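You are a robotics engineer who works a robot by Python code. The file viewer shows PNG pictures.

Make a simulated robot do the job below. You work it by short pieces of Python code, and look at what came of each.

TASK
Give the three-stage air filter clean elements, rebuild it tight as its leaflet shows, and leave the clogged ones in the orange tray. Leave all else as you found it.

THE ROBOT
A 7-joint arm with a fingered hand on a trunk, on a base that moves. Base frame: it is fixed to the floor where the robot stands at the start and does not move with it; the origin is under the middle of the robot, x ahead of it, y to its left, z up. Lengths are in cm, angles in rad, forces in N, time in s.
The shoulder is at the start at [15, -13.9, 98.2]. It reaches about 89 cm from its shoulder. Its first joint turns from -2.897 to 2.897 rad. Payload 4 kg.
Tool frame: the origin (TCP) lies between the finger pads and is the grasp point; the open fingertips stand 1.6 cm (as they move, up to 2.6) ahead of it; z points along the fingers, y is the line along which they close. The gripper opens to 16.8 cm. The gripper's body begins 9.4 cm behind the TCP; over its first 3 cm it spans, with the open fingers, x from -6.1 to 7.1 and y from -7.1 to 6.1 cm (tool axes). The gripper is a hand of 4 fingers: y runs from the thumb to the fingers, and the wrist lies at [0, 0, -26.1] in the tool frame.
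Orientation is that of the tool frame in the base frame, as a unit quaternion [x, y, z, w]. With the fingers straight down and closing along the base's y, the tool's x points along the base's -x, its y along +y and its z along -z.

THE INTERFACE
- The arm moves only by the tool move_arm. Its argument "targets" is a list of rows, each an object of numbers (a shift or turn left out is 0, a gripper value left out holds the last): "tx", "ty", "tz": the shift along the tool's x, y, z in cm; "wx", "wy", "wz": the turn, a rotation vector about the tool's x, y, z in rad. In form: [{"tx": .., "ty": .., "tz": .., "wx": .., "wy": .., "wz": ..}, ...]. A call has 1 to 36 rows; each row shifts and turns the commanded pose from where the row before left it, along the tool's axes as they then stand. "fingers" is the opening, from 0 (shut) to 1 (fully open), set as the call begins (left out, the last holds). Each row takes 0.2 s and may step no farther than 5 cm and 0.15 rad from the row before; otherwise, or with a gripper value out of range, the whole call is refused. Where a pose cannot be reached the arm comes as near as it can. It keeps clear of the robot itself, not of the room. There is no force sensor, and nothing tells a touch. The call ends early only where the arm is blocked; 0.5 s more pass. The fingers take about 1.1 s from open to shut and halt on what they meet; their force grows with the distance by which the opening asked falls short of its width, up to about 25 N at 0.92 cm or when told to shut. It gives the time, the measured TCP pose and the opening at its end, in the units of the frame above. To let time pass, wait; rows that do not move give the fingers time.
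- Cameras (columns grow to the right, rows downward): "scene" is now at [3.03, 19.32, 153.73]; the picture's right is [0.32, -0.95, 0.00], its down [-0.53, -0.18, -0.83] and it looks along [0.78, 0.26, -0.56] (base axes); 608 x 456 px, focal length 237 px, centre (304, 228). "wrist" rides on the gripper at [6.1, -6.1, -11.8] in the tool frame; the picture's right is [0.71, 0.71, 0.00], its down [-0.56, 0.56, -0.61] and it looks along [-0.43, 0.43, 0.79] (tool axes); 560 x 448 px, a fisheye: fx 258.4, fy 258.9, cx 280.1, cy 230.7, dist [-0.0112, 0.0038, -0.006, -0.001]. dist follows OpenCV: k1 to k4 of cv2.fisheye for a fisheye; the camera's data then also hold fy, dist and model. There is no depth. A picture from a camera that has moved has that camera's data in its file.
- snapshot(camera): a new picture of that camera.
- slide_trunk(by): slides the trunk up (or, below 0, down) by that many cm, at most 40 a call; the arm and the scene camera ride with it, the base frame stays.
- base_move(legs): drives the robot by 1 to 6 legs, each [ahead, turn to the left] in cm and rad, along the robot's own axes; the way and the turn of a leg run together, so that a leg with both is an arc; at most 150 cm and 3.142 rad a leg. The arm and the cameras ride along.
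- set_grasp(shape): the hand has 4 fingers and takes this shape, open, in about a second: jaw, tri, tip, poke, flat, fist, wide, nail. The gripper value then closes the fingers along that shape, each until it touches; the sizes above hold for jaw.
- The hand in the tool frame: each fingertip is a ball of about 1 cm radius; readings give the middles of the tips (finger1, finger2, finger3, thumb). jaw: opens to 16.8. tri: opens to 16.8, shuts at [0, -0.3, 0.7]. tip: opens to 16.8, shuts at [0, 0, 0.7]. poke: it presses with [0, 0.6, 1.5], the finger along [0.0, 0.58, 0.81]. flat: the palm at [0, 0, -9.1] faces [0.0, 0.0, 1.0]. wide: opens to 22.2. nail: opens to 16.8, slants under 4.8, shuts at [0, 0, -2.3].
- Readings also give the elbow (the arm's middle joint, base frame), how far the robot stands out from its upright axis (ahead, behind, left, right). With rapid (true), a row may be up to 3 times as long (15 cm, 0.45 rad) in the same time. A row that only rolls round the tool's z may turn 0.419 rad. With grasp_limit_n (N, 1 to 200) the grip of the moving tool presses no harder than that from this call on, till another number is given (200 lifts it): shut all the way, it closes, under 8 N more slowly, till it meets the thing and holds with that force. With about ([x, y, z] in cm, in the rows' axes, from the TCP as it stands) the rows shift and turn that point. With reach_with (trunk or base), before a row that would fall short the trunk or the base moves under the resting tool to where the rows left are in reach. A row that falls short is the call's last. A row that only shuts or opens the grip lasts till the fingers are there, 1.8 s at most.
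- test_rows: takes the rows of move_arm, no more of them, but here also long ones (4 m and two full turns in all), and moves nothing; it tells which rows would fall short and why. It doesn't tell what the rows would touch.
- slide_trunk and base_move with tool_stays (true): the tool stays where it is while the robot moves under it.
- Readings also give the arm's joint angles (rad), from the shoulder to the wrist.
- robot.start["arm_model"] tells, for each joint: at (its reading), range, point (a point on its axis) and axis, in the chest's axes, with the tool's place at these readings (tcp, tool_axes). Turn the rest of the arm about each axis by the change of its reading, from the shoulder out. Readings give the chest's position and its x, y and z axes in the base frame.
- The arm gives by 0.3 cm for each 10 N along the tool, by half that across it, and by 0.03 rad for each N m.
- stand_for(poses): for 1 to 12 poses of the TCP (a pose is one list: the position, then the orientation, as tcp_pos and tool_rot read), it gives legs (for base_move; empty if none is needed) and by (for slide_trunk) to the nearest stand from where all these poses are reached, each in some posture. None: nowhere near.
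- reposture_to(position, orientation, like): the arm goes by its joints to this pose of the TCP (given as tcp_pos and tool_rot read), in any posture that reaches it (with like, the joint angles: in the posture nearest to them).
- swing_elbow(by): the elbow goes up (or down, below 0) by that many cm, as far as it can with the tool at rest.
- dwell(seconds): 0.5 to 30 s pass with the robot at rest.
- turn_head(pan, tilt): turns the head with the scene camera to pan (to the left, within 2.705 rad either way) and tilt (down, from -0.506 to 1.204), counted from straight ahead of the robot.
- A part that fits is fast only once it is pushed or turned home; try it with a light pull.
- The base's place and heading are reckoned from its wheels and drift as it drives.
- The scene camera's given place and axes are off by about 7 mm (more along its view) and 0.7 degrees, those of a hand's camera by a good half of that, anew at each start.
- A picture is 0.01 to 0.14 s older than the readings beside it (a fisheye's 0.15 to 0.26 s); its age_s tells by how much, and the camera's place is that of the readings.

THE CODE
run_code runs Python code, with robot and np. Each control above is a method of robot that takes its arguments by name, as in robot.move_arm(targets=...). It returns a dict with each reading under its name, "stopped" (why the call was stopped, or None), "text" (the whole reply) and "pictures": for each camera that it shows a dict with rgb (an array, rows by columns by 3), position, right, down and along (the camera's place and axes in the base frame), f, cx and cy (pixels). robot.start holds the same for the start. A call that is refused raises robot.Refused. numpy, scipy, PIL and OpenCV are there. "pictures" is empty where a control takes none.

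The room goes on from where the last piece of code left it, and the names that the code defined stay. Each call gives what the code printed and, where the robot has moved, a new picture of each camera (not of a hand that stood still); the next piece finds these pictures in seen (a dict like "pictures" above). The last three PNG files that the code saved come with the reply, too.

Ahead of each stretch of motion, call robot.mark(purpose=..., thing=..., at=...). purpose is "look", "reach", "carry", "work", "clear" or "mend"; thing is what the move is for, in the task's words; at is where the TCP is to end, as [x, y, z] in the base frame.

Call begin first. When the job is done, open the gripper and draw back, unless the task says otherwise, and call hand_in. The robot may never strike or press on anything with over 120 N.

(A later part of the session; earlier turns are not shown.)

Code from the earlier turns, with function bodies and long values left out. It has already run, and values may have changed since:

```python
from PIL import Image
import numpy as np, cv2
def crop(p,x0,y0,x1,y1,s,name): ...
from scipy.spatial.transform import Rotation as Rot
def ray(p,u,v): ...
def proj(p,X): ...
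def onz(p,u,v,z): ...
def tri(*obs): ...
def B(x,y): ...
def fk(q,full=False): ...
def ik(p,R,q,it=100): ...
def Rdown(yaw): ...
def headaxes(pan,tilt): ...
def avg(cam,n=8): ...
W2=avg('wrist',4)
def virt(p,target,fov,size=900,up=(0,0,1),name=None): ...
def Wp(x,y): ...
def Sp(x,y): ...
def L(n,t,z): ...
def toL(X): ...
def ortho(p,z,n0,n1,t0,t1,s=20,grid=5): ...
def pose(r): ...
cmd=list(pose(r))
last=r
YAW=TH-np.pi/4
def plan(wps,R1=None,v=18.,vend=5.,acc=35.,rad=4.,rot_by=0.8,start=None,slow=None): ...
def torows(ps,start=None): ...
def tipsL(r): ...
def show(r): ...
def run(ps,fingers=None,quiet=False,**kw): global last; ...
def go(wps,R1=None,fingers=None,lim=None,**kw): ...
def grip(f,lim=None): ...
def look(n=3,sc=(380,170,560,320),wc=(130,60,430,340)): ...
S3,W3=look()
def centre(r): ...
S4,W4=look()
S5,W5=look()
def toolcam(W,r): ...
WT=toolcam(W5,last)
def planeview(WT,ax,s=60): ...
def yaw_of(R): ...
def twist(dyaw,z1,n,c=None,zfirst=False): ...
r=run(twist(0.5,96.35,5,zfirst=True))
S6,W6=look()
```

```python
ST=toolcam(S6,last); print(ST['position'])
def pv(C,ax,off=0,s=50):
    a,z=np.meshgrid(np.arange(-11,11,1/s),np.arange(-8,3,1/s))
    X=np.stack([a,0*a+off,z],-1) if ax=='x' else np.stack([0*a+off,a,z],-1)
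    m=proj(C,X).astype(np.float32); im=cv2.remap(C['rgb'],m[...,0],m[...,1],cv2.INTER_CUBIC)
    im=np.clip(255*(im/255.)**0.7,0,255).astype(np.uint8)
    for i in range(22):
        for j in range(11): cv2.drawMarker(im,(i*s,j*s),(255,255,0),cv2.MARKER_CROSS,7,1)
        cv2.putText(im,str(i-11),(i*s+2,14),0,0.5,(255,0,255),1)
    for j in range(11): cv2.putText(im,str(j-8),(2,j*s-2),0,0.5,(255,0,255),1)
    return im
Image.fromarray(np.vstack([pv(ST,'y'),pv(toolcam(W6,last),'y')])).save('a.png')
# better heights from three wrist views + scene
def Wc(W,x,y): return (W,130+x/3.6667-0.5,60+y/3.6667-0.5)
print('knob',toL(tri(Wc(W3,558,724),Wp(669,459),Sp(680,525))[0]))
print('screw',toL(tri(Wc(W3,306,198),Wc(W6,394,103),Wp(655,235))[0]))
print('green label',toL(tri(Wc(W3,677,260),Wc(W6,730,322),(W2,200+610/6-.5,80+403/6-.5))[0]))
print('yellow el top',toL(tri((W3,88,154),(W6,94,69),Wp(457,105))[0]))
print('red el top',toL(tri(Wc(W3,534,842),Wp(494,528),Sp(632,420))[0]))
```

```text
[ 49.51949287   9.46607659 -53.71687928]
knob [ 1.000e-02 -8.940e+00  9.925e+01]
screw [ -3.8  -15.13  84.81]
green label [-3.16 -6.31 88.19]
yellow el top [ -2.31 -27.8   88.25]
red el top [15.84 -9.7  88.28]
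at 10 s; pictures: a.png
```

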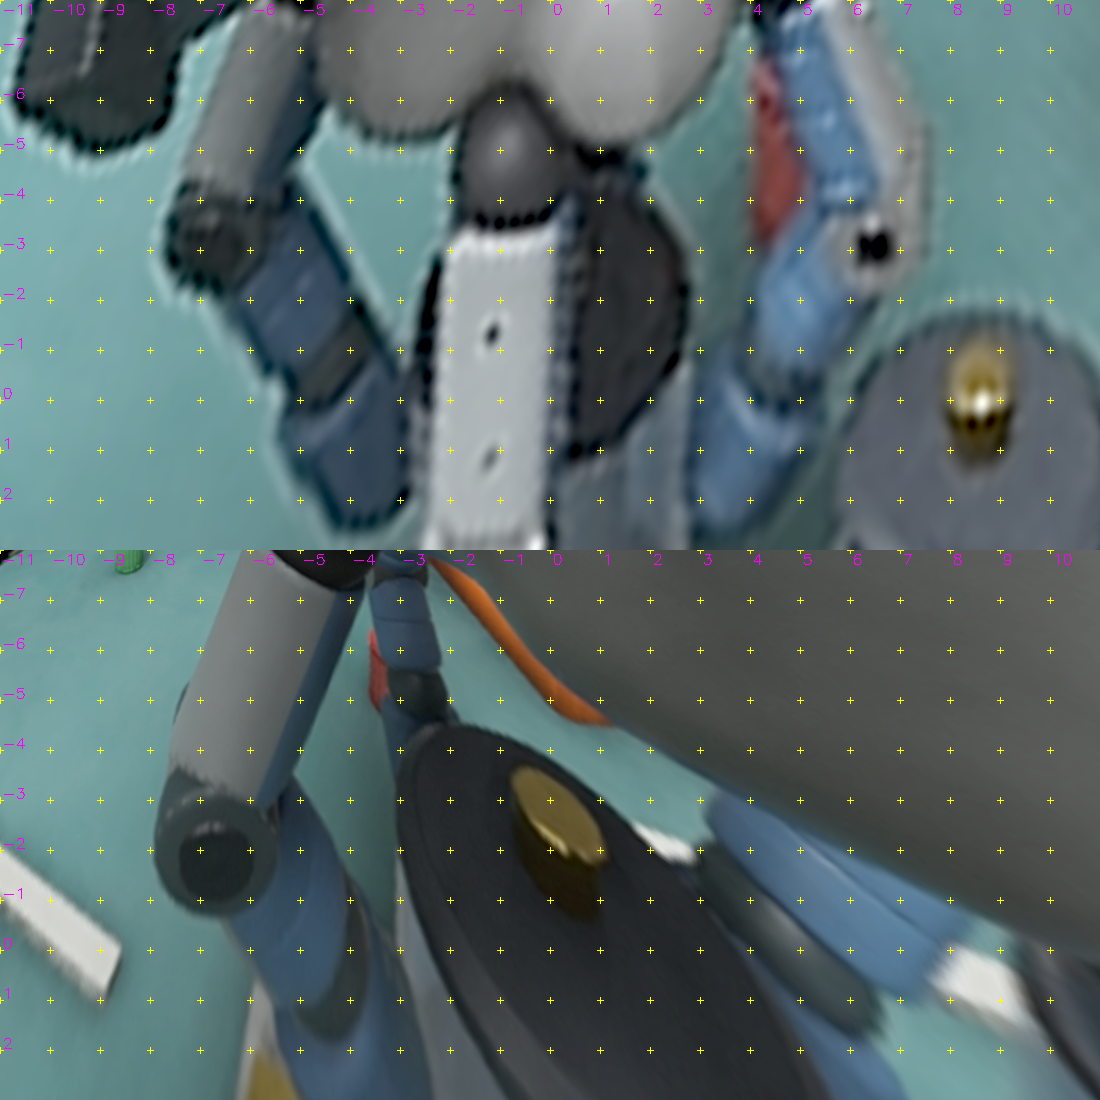

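```python
for k in range(2):
    r=run(twist(0.56,96.45,4,zfirst=True))
    p,R=pose(r); e=Rot.from_matrix(R@cmd[1].T).as_rotvec()
    if abs(e[2])>0.012 or p[2]-cmd[0][2]>-0.1: break
centre(r); print('turned',yaw_of(cmd[1])-YAW)
S7,W7=look()
```

```text
t 11.5 stop None | tcpL [ 4.000e-02 -8.860e+00  9.631e+01] err [ 0.04  0.14 -0.14] rot err [ 0.002 -0.    -0.001] w 5.01 q [ 0.67 -0.89 -0.18  2.25 -0.01  1.07 -1.58] trunk 4.4
t 12.6 stop None | tcpL [ 5.000e-02 -8.950e+00  9.621e+01] err [ 0.05  0.05 -0.24] rot err [0.004 0.001 0.001] w 5.01 q [ 0.73 -0.97 -0.16  2.22 -0.01  1.07 -2.12] trunk 4.4
tips [[3.54, -0.03, 0.75], [-0.01, 3.36, 0.62], [-3.19, 0.02, 0.6], [-0.06, -3.45, 0.64]] centre tool [ 0.17 -0.05  0.65] L [-3.000e-02 -9.100e+00  9.556e+01] r 2.39
turned 1.62
at 13 s; pictures: scene, wrist, a.png, b.png
```

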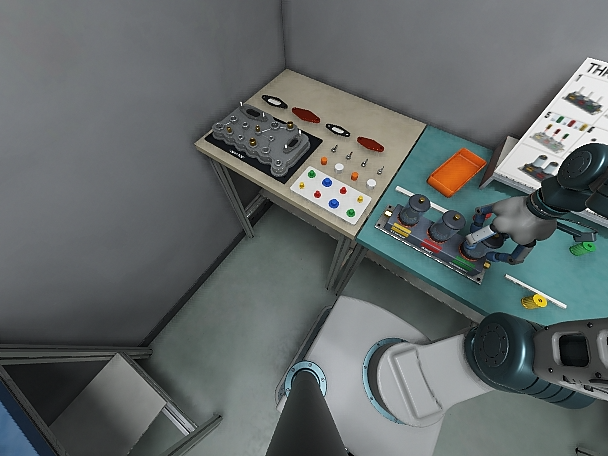

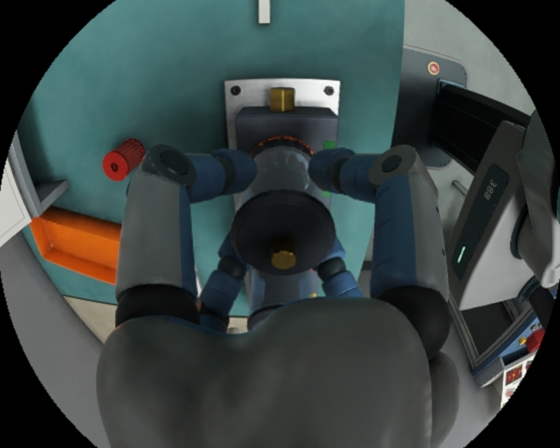

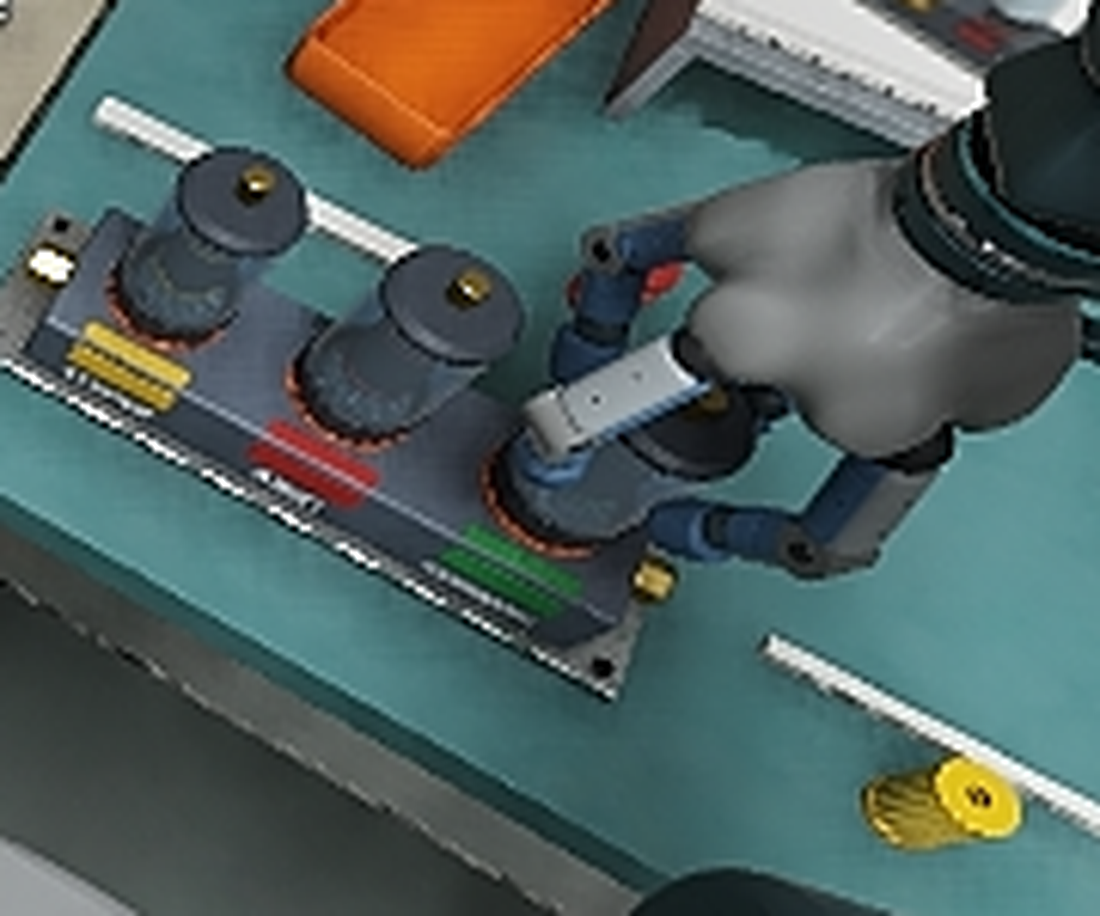

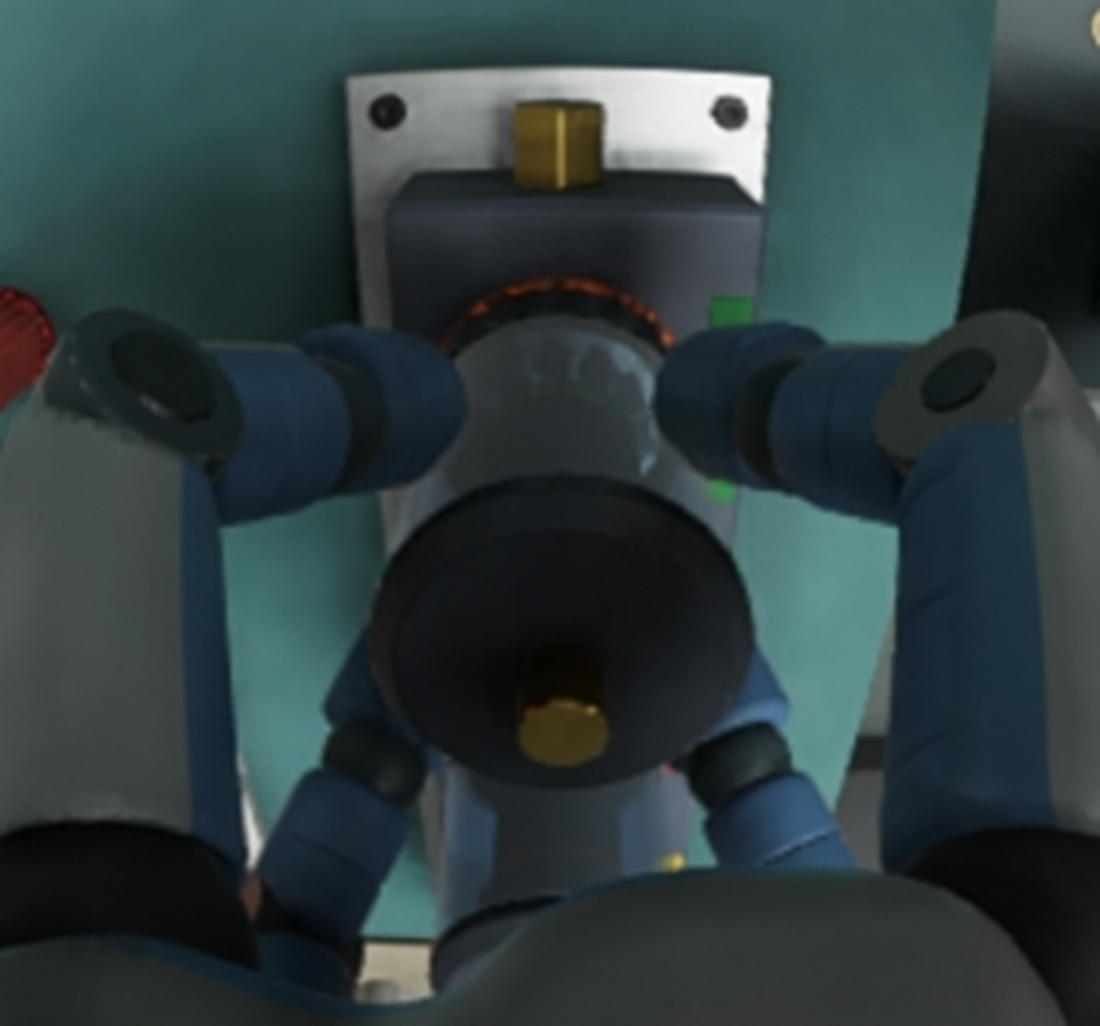

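```python
X7,res=tri((W2,20,252),(W6,47,366)); print(toL(X7),res)
o,d=ray(W2,20,252); a=virt(W2,o+d,0.26,700)['rgb']
o,d=ray(W6,47,366); b=virt(W6,o+d,0.30,700)['rgb']
Image.fromarray(np.hstack([a,b])).save('a.png')
ims=[np.array(Image.fromarray(W['rgb']).crop((235,125,330,165)).resize((1330,560),Image.LANCZOS))[:420] for W in (W3,W6,W7)]
Image.fromarray(np.clip(255*(np.vstack(ims)/255.)**0.7,0,255).astype(np.uint8)).save('b.png')
ims=[np.array(Image.fromarray(S['rgb']).crop((420,205,515,270)).resize((950,650),Image.LANCZOS)) for S in (S4,S7)]
Image.fromarray(np.vstack(ims)).save('c.png')
```

```text
[ 39.   -32.39 102.26] [1.34, 1.34]
at 13 s; pictures: a.png, b.png, c.png
```

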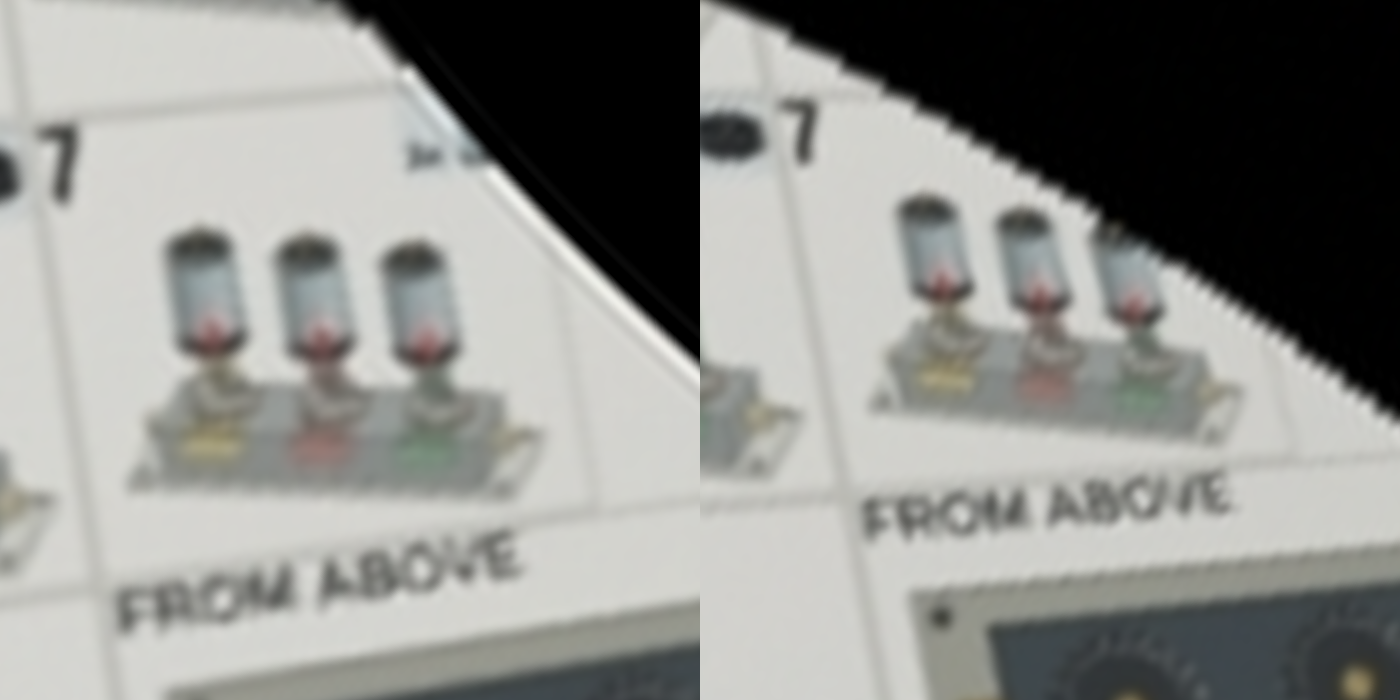

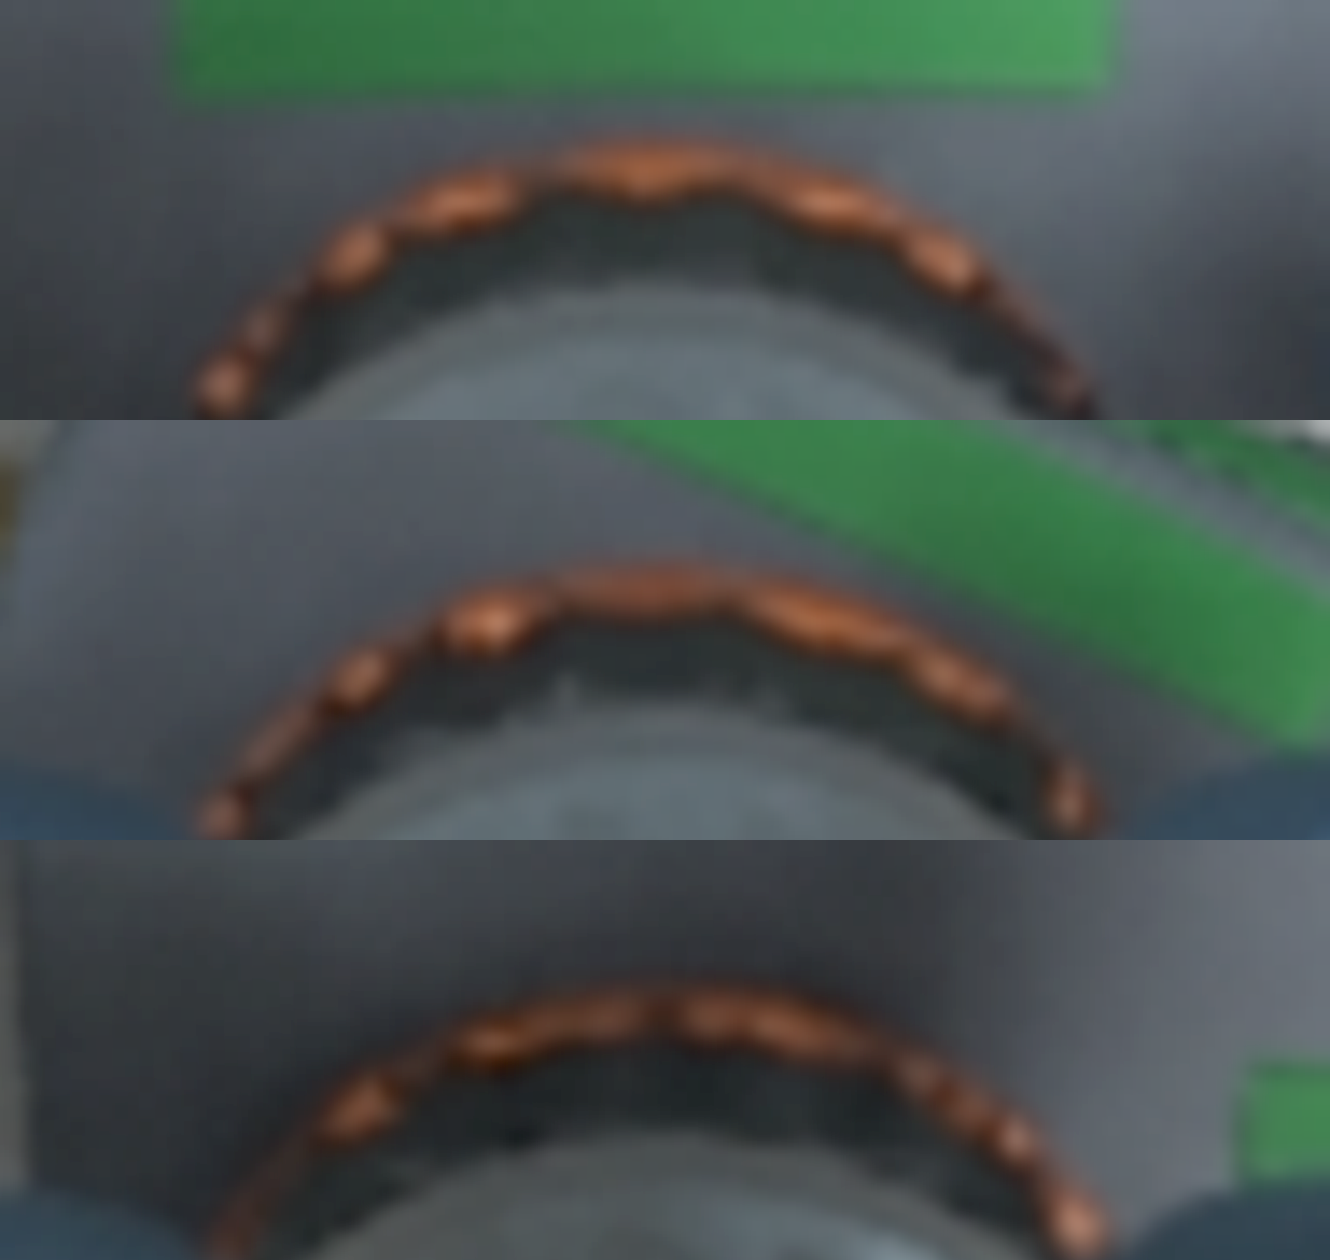

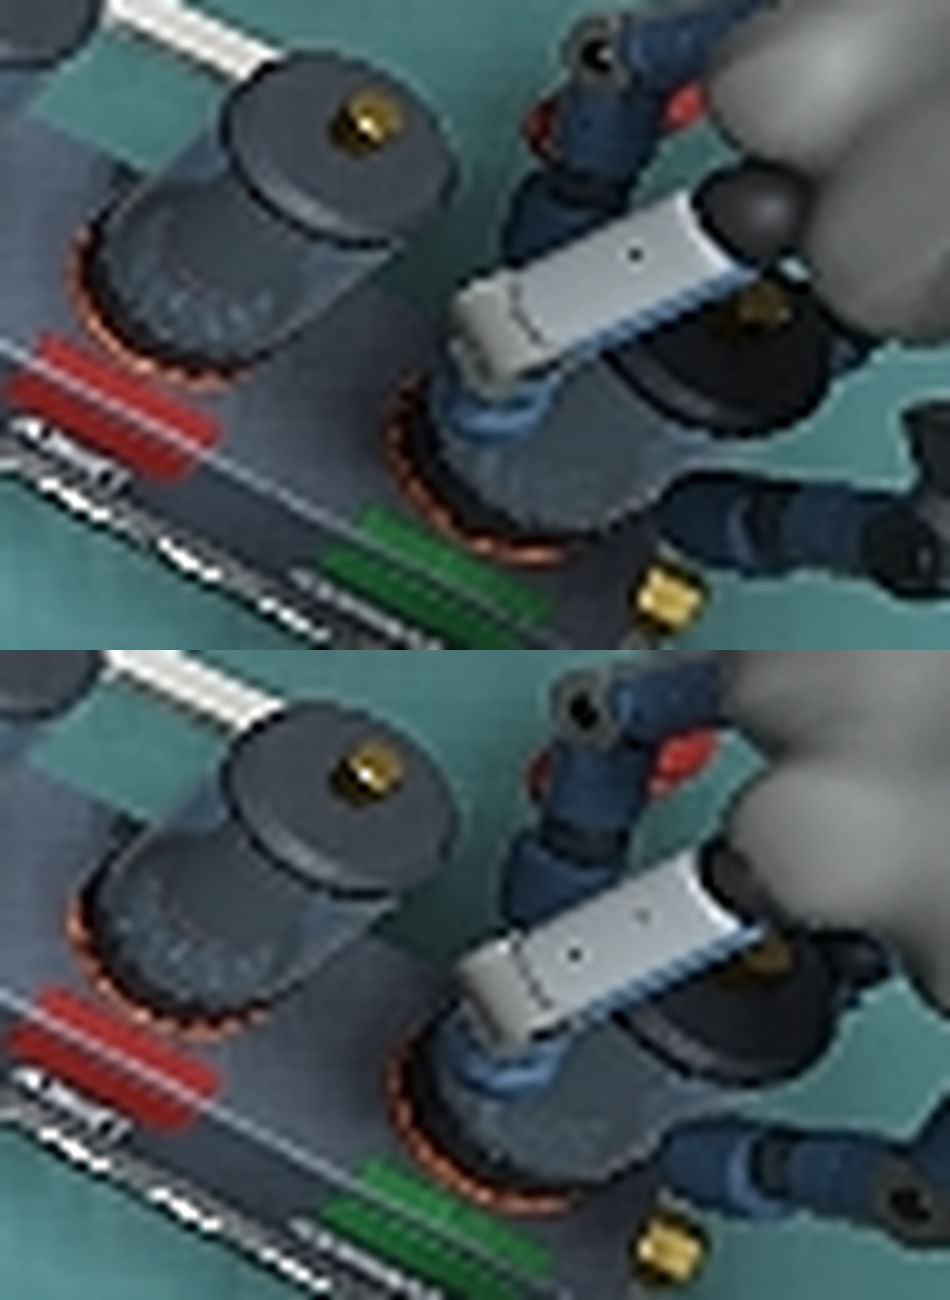

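```python
r=go([L(0,-9,97.2)],v=1.5,vend=1.5)
centre(r)
S8,W8=look()
```

```text
t 13.5 stop None | tcpL [-1.000e-02 -8.870e+00  9.616e+01] err [-0.01  0.13 -1.04] rot err [0.003 0.005 0.003] w 5.0 q [ 0.73 -0.97 -0.16  2.22 -0.01  1.08 -2.12] trunk 4.4
tips [[3.54, -0.03, 0.75], [-0.01, 3.36, 0.62], [-3.19, 0.02, 0.6], [-0.06, -3.45, 0.64]] centre tool [ 0.17 -0.05  0.65] L [-9.000e-02 -9.020e+00  9.551e+01] r 2.39
at 14 s; pictures: scene, wrist, a.png, b.png
```

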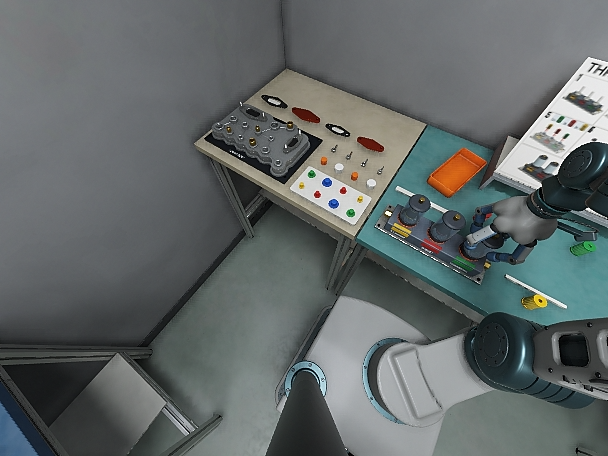

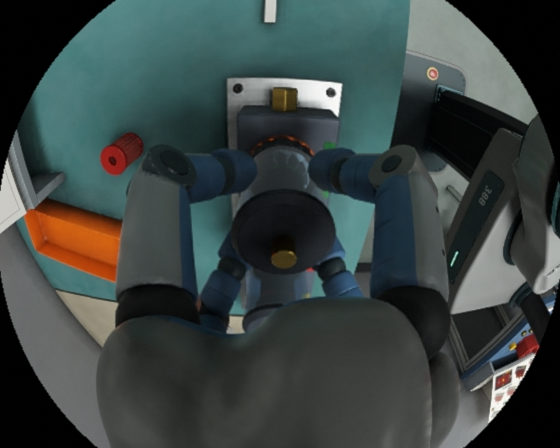

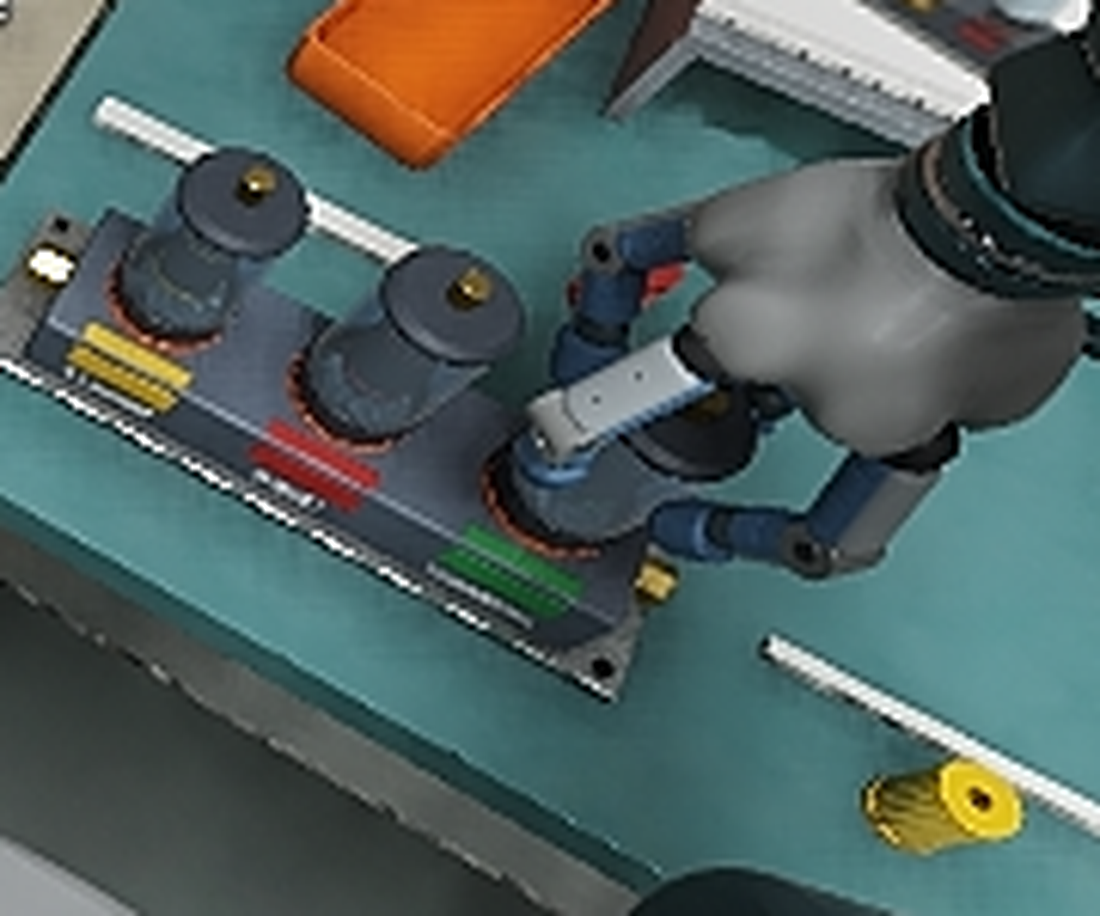

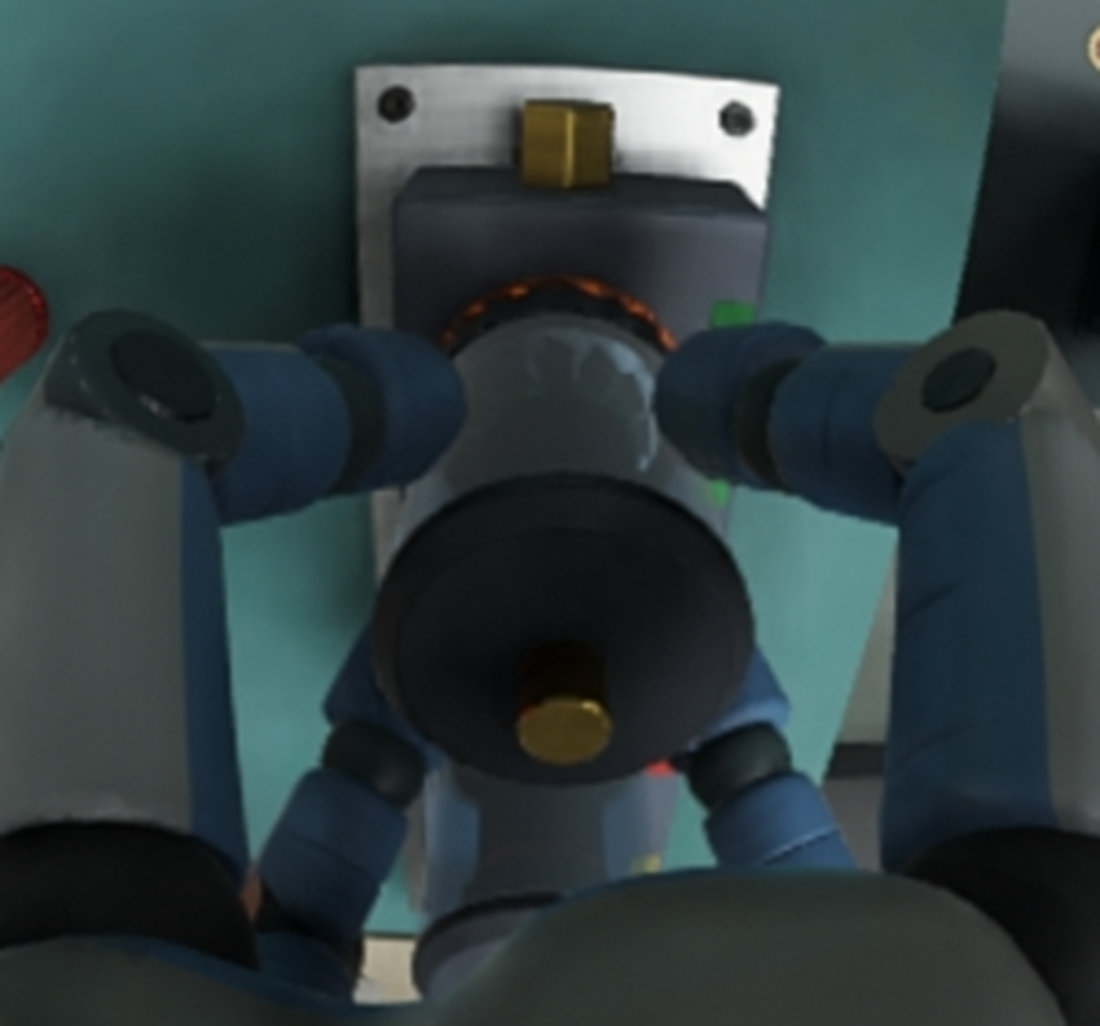

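```python
for a in (0.8,1.52,3.09):
    print(a,robot.test_rows(targets=torows(twist(a,96.5,int(np.ceil(a/0.14)),zfirst=True)))['text'])
# sub-pixel shift of the bowl's top between the two pulls, against the fixed red bowl
def shift(A,Bb,box):
    x0,y0,x1,y1=box; a=cv2.cvtColor(A['rgb'],cv2.COLOR_RGB2GRAY).astype(np.float32); b=cv2.cvtColor(Bb['rgb'],cv2.COLOR_RGB2GRAY).astype(np.float32)
    M=np.float32([[1,0,x0],[0,1,y0]])
    cc,M=cv2.findTransformECC(a[y0:y1,x0:x1].copy(),b,M,cv2.MOTION_TRANSLATION,(3,200,1e-6),None,1)
    return np.round([M[0,2]-x0,M[1,2]-y0],2),round(cc,3)
for nm,box in [('red top',(442,208,464,230)),('green label',(450,255,478,272)),('green top',(486,240,502,250)),('collar',(460,250,478,261))]:
    print(nm,shift(S4,S5,box),shift(S4,S6,box),shift(S4,S7,box),shift(S4,S8,box))
print(proj(S4,L(0,-9,97.6))-proj(S4,L(0,-9,97.5)))
```

```text
0.8 every row is in reach
fingertips at the last pose, as now bent (base frame): [[63.0, 12.4, 95.9], [58.4, 14.1, 96.0], [60.0, 18.4, 96.0], [64.5, 17.1, 96.0]]
1.52 would fall short: row 8, 9, 10, 11 (row 8: joint 7 at its end (1 is at the shoulder); short by 0.1 cm and 0.14 rad; another posture of the arm reaches the last pose; with reach_with the robot looks for a place from which the rows are in reach)
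fingertips at the last pose, as now bent (base frame): [[64.6, 14.2, 95.9], [60.1, 12.5, 96.0], [58.5, 16.8, 96.0], [62.7, 18.7, 96.0]]
3.09 would fall short: row 8, 9, 10, 11, 12, 13, 14, 15, 16, 17, 18, 19, 20, 21, 22, 23 (row 8: joint 7 at its end (1 is at the shoulder); short by 0.0 cm and 0.105 rad; another posture of the arm reaches the last pose; with reach_with the robot looks for a place from which the rows are in reach)
fingertips at the last pose, as now bent (base frame): [[62.8, 18.8, 95.9], [64.5, 14.3, 96.0], [60.2, 12.6, 96.0], [58.3, 16.9, 96.0]]
red top (array([0.2 , 0.18], dtype=float32), 0.969) (array([0.16, 0.19], dtype=float32), 0.963) (array([0.24, 0.14], dtype=float32), 0.972) (array([0.27, 0.23], dtype=float32), 0.956)
green label (array([-0.44, -0.08], dtype=float32), 0.818) (array([-0.18,  0.05], dtype=float32), 0.831) (array([0.06, 0.02], dtype=float32), 0.931) (array([-0.38, -0.03], dtype=float32), 0.788)
Traceback (most recent call last):
  File "code20", line 11, in <module>
    print(nm,shift(S4,S5,box),shift(S4,S6,box),shift(S4,S7,box),shift(S4,S8,box))
                              ~~~~~^^^^^^^^^^^
  File "code20", line 8, in shift
    cc,M=cv2.findTransformECC(a[y0:y1,x0:x1].copy(),b,M,cv2.MOTION_TRANSLATION,(3,200,1e-6),None,1)
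         ~~~~~~~~~~~~~~~~~~~~^^^^^^^^^^^^^^^^^^^^^^^^^^^^^^^^^^^^^^^^^^^^^^^^^^^^^^^^^^^^^^^^^^^^^^
cv2.error: OpenCV(4.12.0) /io/opencv/modules/video/src/ecc.cpp:589: error: (-7:Iterations do not converge) The algorithm stopped before its convergence. The correlation is going to be minimized. Images may be uncorrelated or non-overlapped in function 'findTransformECC'
at 14 s; pictures: scene, wrist
```

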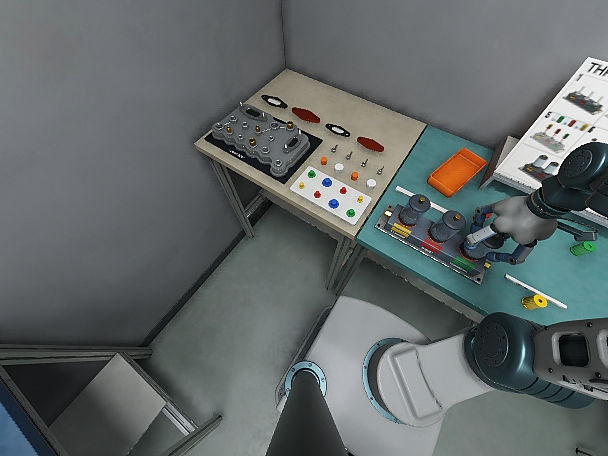

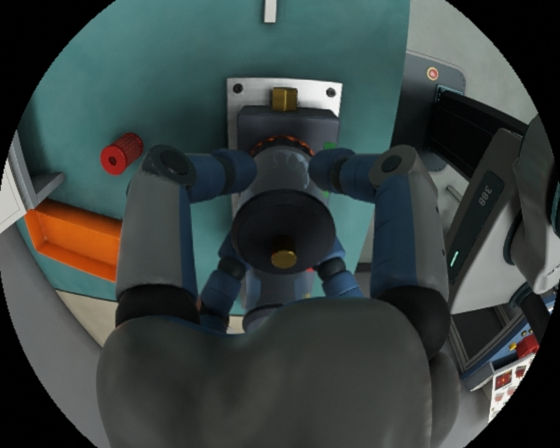

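```python
r=go([L(0,-9,97.75)],v=1.2,vend=1.2)
centre(r)
S9,W9=look()
```

```text
t 14.3 stop None | tcpL [ 3.000e-02 -8.840e+00  9.626e+01] err [ 0.03  0.16 -1.49] rot err [0.    0.008 0.004] w 4.99 q [ 0.73 -0.97 -0.16  2.22 -0.01  1.09 -2.12] trunk 4.4
tips [[3.54, -0.03, 0.75], [-0.07, 3.33, 0.72], [-3.19, 0.02, 0.6], [-0.06, -3.45, 0.64]] centre tool [ 0.17 -0.06  0.68] L [-4.000e-02 -9.010e+00  9.558e+01] r 2.38
at 14 s; pictures: scene, wrist, a.png, b.png
```

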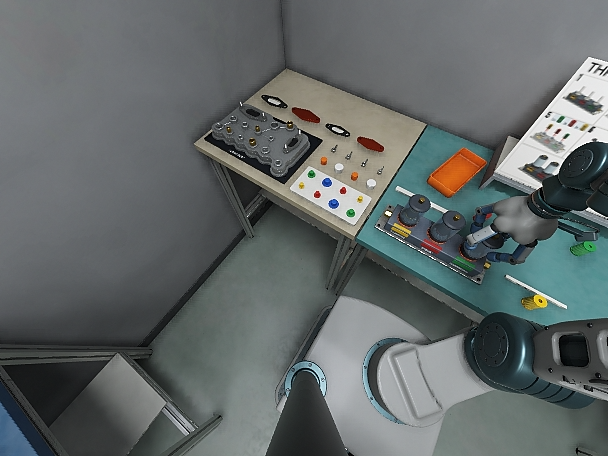

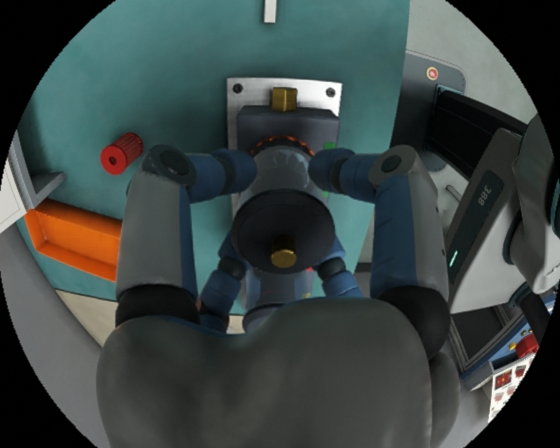

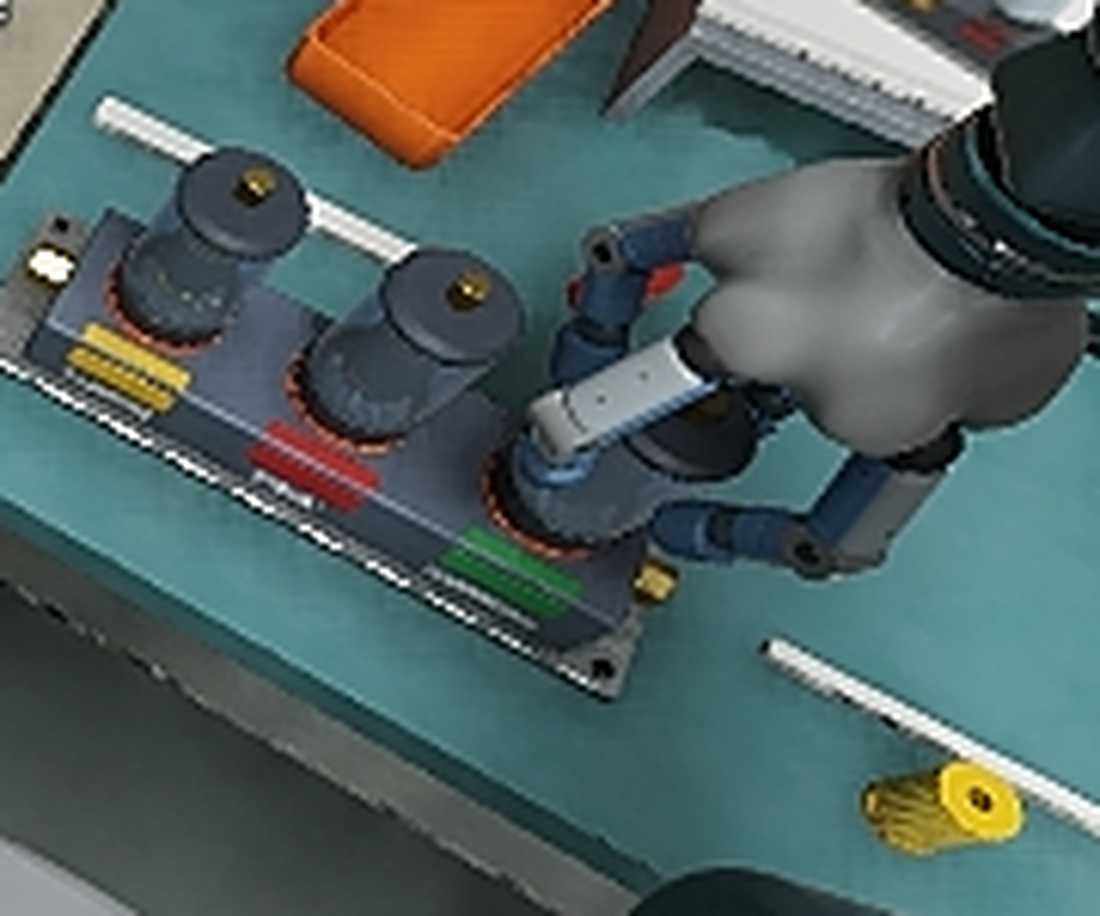

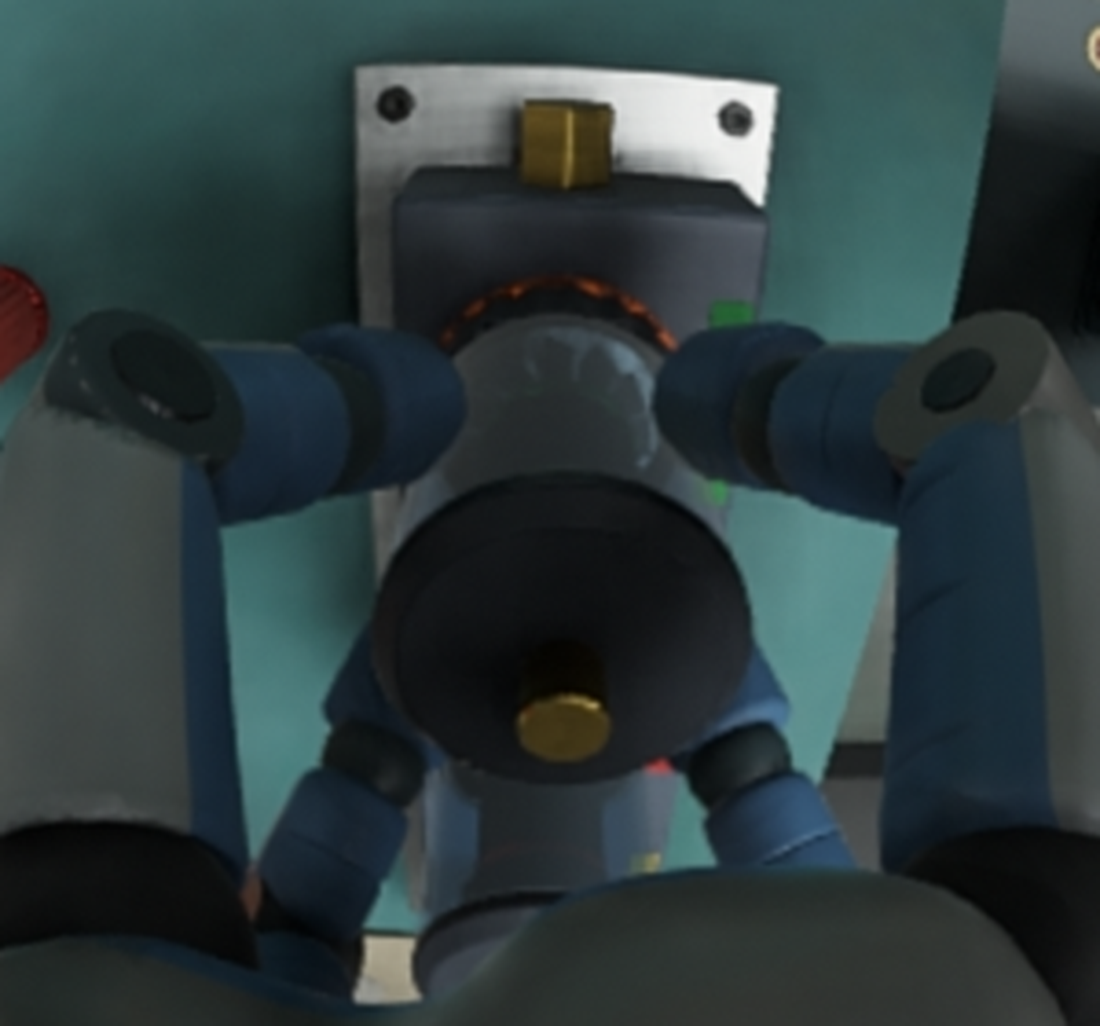

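```python
def roll(d,step=0.4,start=None):
    p,R=start if start is not None else cmd; n=int(np.ceil(abs(d)/step))
    return [(p.copy(),Rot.from_euler('z',d*k/n).as_matrix()@R) for k in range(1,n+1)]
def torows(ps,start=None):
    p,R=start if start is not None else cmd; rows=[]
    for q,Q in ps:
        t=R.T@(q-p); w=Rot.from_matrix(R.T@Q).as_rotvec()
        row={k:round(float(x),5) for k,x in zip(('tx','ty','tz','wx','wy','wz'),np.r_[t,w]) if abs(x)>2e-5}
        rows.append(row or {'tz':0.0}); p,R=q,Q
    return rows
G=np.array([-0.08,-9.0])
robot.mark(purpose='work',thing='bowl of the green (carbon) stage',at=L(*G,96.5).tolist())
r=run([(L(0,-9,96.95),cmd[1]),(L(0,-9,96.2),cmd[1])])
ps=[(cmd[0],cmd[1]),(cmd[0],cmd[1]),(L(*G,97.2),cmd[1]),(L(*G,98.3),cmd[1])]
ps+=roll(-1.62-np.pi,start=ps[-1])
ps+=[(L(*G,97.3),ps[-1][1]),(L(*G,96.5),ps[-1][1])]
print(robot.test_rows(targets=torows(ps))['text'])
r=run(ps,0.40)
r=grip(0.0); centre(r)
S10,W10=look()
```

```text
t 15.1 stop None | tcpL [ 8.000e-02 -8.920e+00  9.611e+01] err [ 0.08  0.08 -0.09] rot err [ 0.002 -0.002 -0.   ] w 4.94 q [ 0.73 -0.97 -0.16  2.22 -0.01  1.07 -2.13] trunk 4.4
every row is in reach
fingertips at the last pose, as now bent (base frame): [[64.5, 14.2, 95.9], [60.1, 12.5, 96.0], [58.4, 16.8, 96.0], [62.6, 18.6, 96.0]]
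t 19.8 stop None | tcpL [-2.000e-02 -9.070e+00  9.657e+01] err [ 0.06 -0.07  0.07] rot err [ 0.003 -0.002 -0.002] w 6.73 q [ 0.08  0.07 -0.35  2.38 -0.01  1.11  2.24] trunk 4.4
t 21.2 stop None | tcpL [-5.000e-02 -9.100e+00  9.656e+01] err [ 0.03 -0.1   0.06] rot err [ 0.003 -0.002 -0.002] w 5.04 q [ 0.08  0.07 -0.35  2.38 -0.    1.11  2.24] trunk 4.4
tips [[3.1, 0.03, 0.59], [-0.02, 3.36, 0.6], [-3.43, 0.03, 0.65], [0.0, -3.34, 0.61]] centre tool [-0.16  0.01  0.61] L [-0.17 -8.99 95.95] r 2.31
at 21 s; pictures: scene, wrist, a.png, b.png
```

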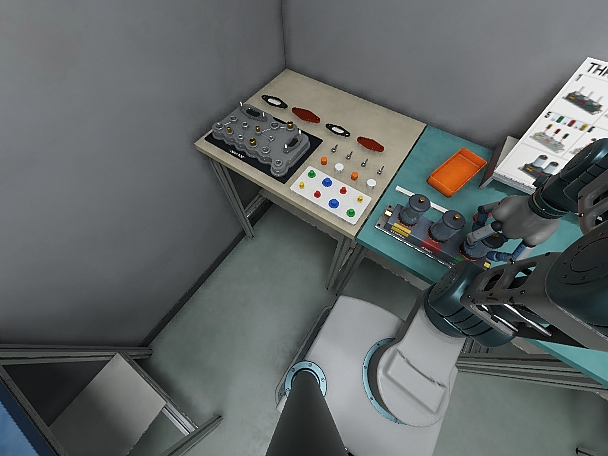

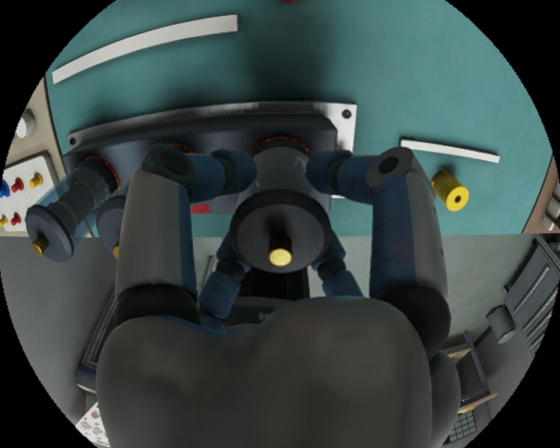

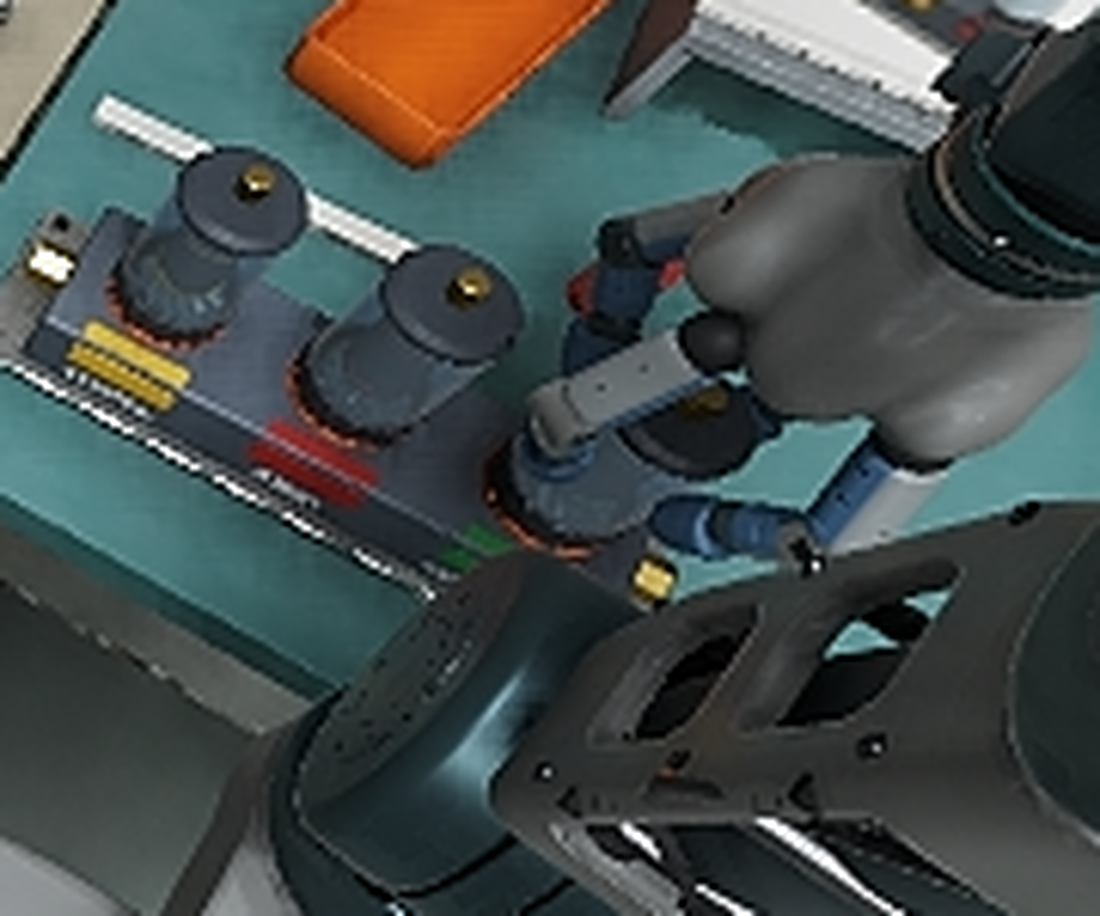

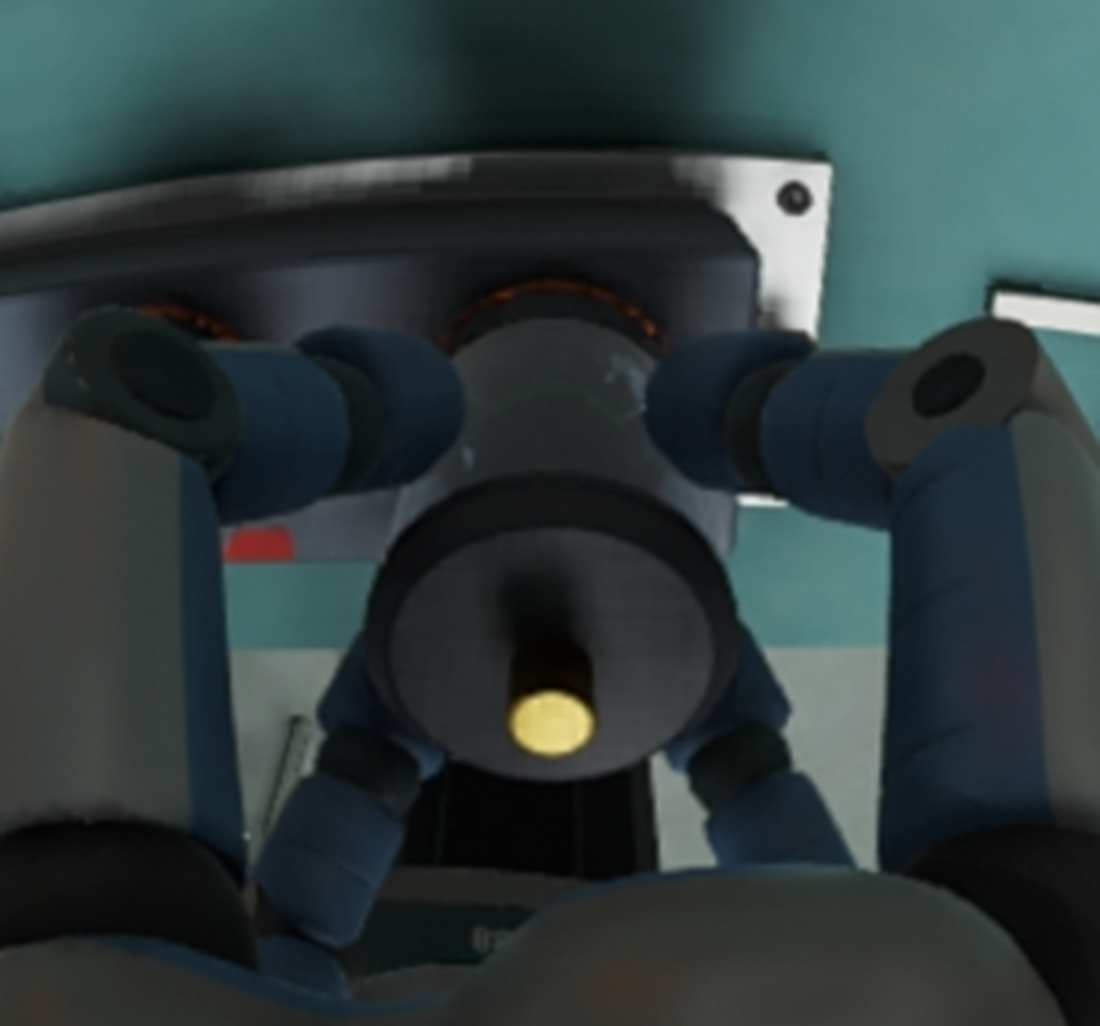

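```python
pz=L(*G,97.05)
for k in range(3):
    ps=([(pz,cmd[1])] if k==0 else [])
    ps+=roll(np.pi/2,step=0.33,start=(pz,cmd[1]))
    r=run(ps)
    p,R=pose(r); e=Rot.from_matrix(R@cmd[1].T).as_rotvec()
    if abs(e[2])>0.015 or p[2]-cmd[0][2]>-0.12: break
centre(r); print('turned',(k+1)*90)
S11,W11=look()
```

```text
t 22.9 stop None | tcpL [ 0.13 -9.   96.56] err [ 0.21  0.   -0.49] rot err [ 0.005 -0.003  0.   ] w 5.03 q [ 0.34 -0.37 -0.33  2.36 -0.01  1.11  0.86] trunk 4.4
t 24.5 stop None | tcpL [-5.000e-02 -8.900e+00  9.663e+01] err [ 0.03  0.1  -0.42] rot err [ 0.004 -0.001  0.004] w 5.03 q [ 0.55 -0.71 -0.25  2.29 -0.01  1.1  -0.59] trunk 4.4
t 25.8 stop None | tcpL [-6.00e-02 -8.96e+00  9.66e+01] err [ 0.02  0.04 -0.45] rot err [0.001 0.006 0.007] w 5.01 q [ 0.72 -0.97 -0.16  2.21 -0.    1.1  -2.08] trunk 4.4
tips [[3.26, -0.03, 0.72], [-0.02, 3.36, 0.6], [-3.43, 0.03, 0.65], [0.0, -3.34, 0.61]] centre tool [-0.08  0.01  0.64] L [-1.000e-02 -8.900e+00  9.595e+01] r 2.35
turned 270
at 26 s; pictures: scene, wrist, a.png, b.png
```

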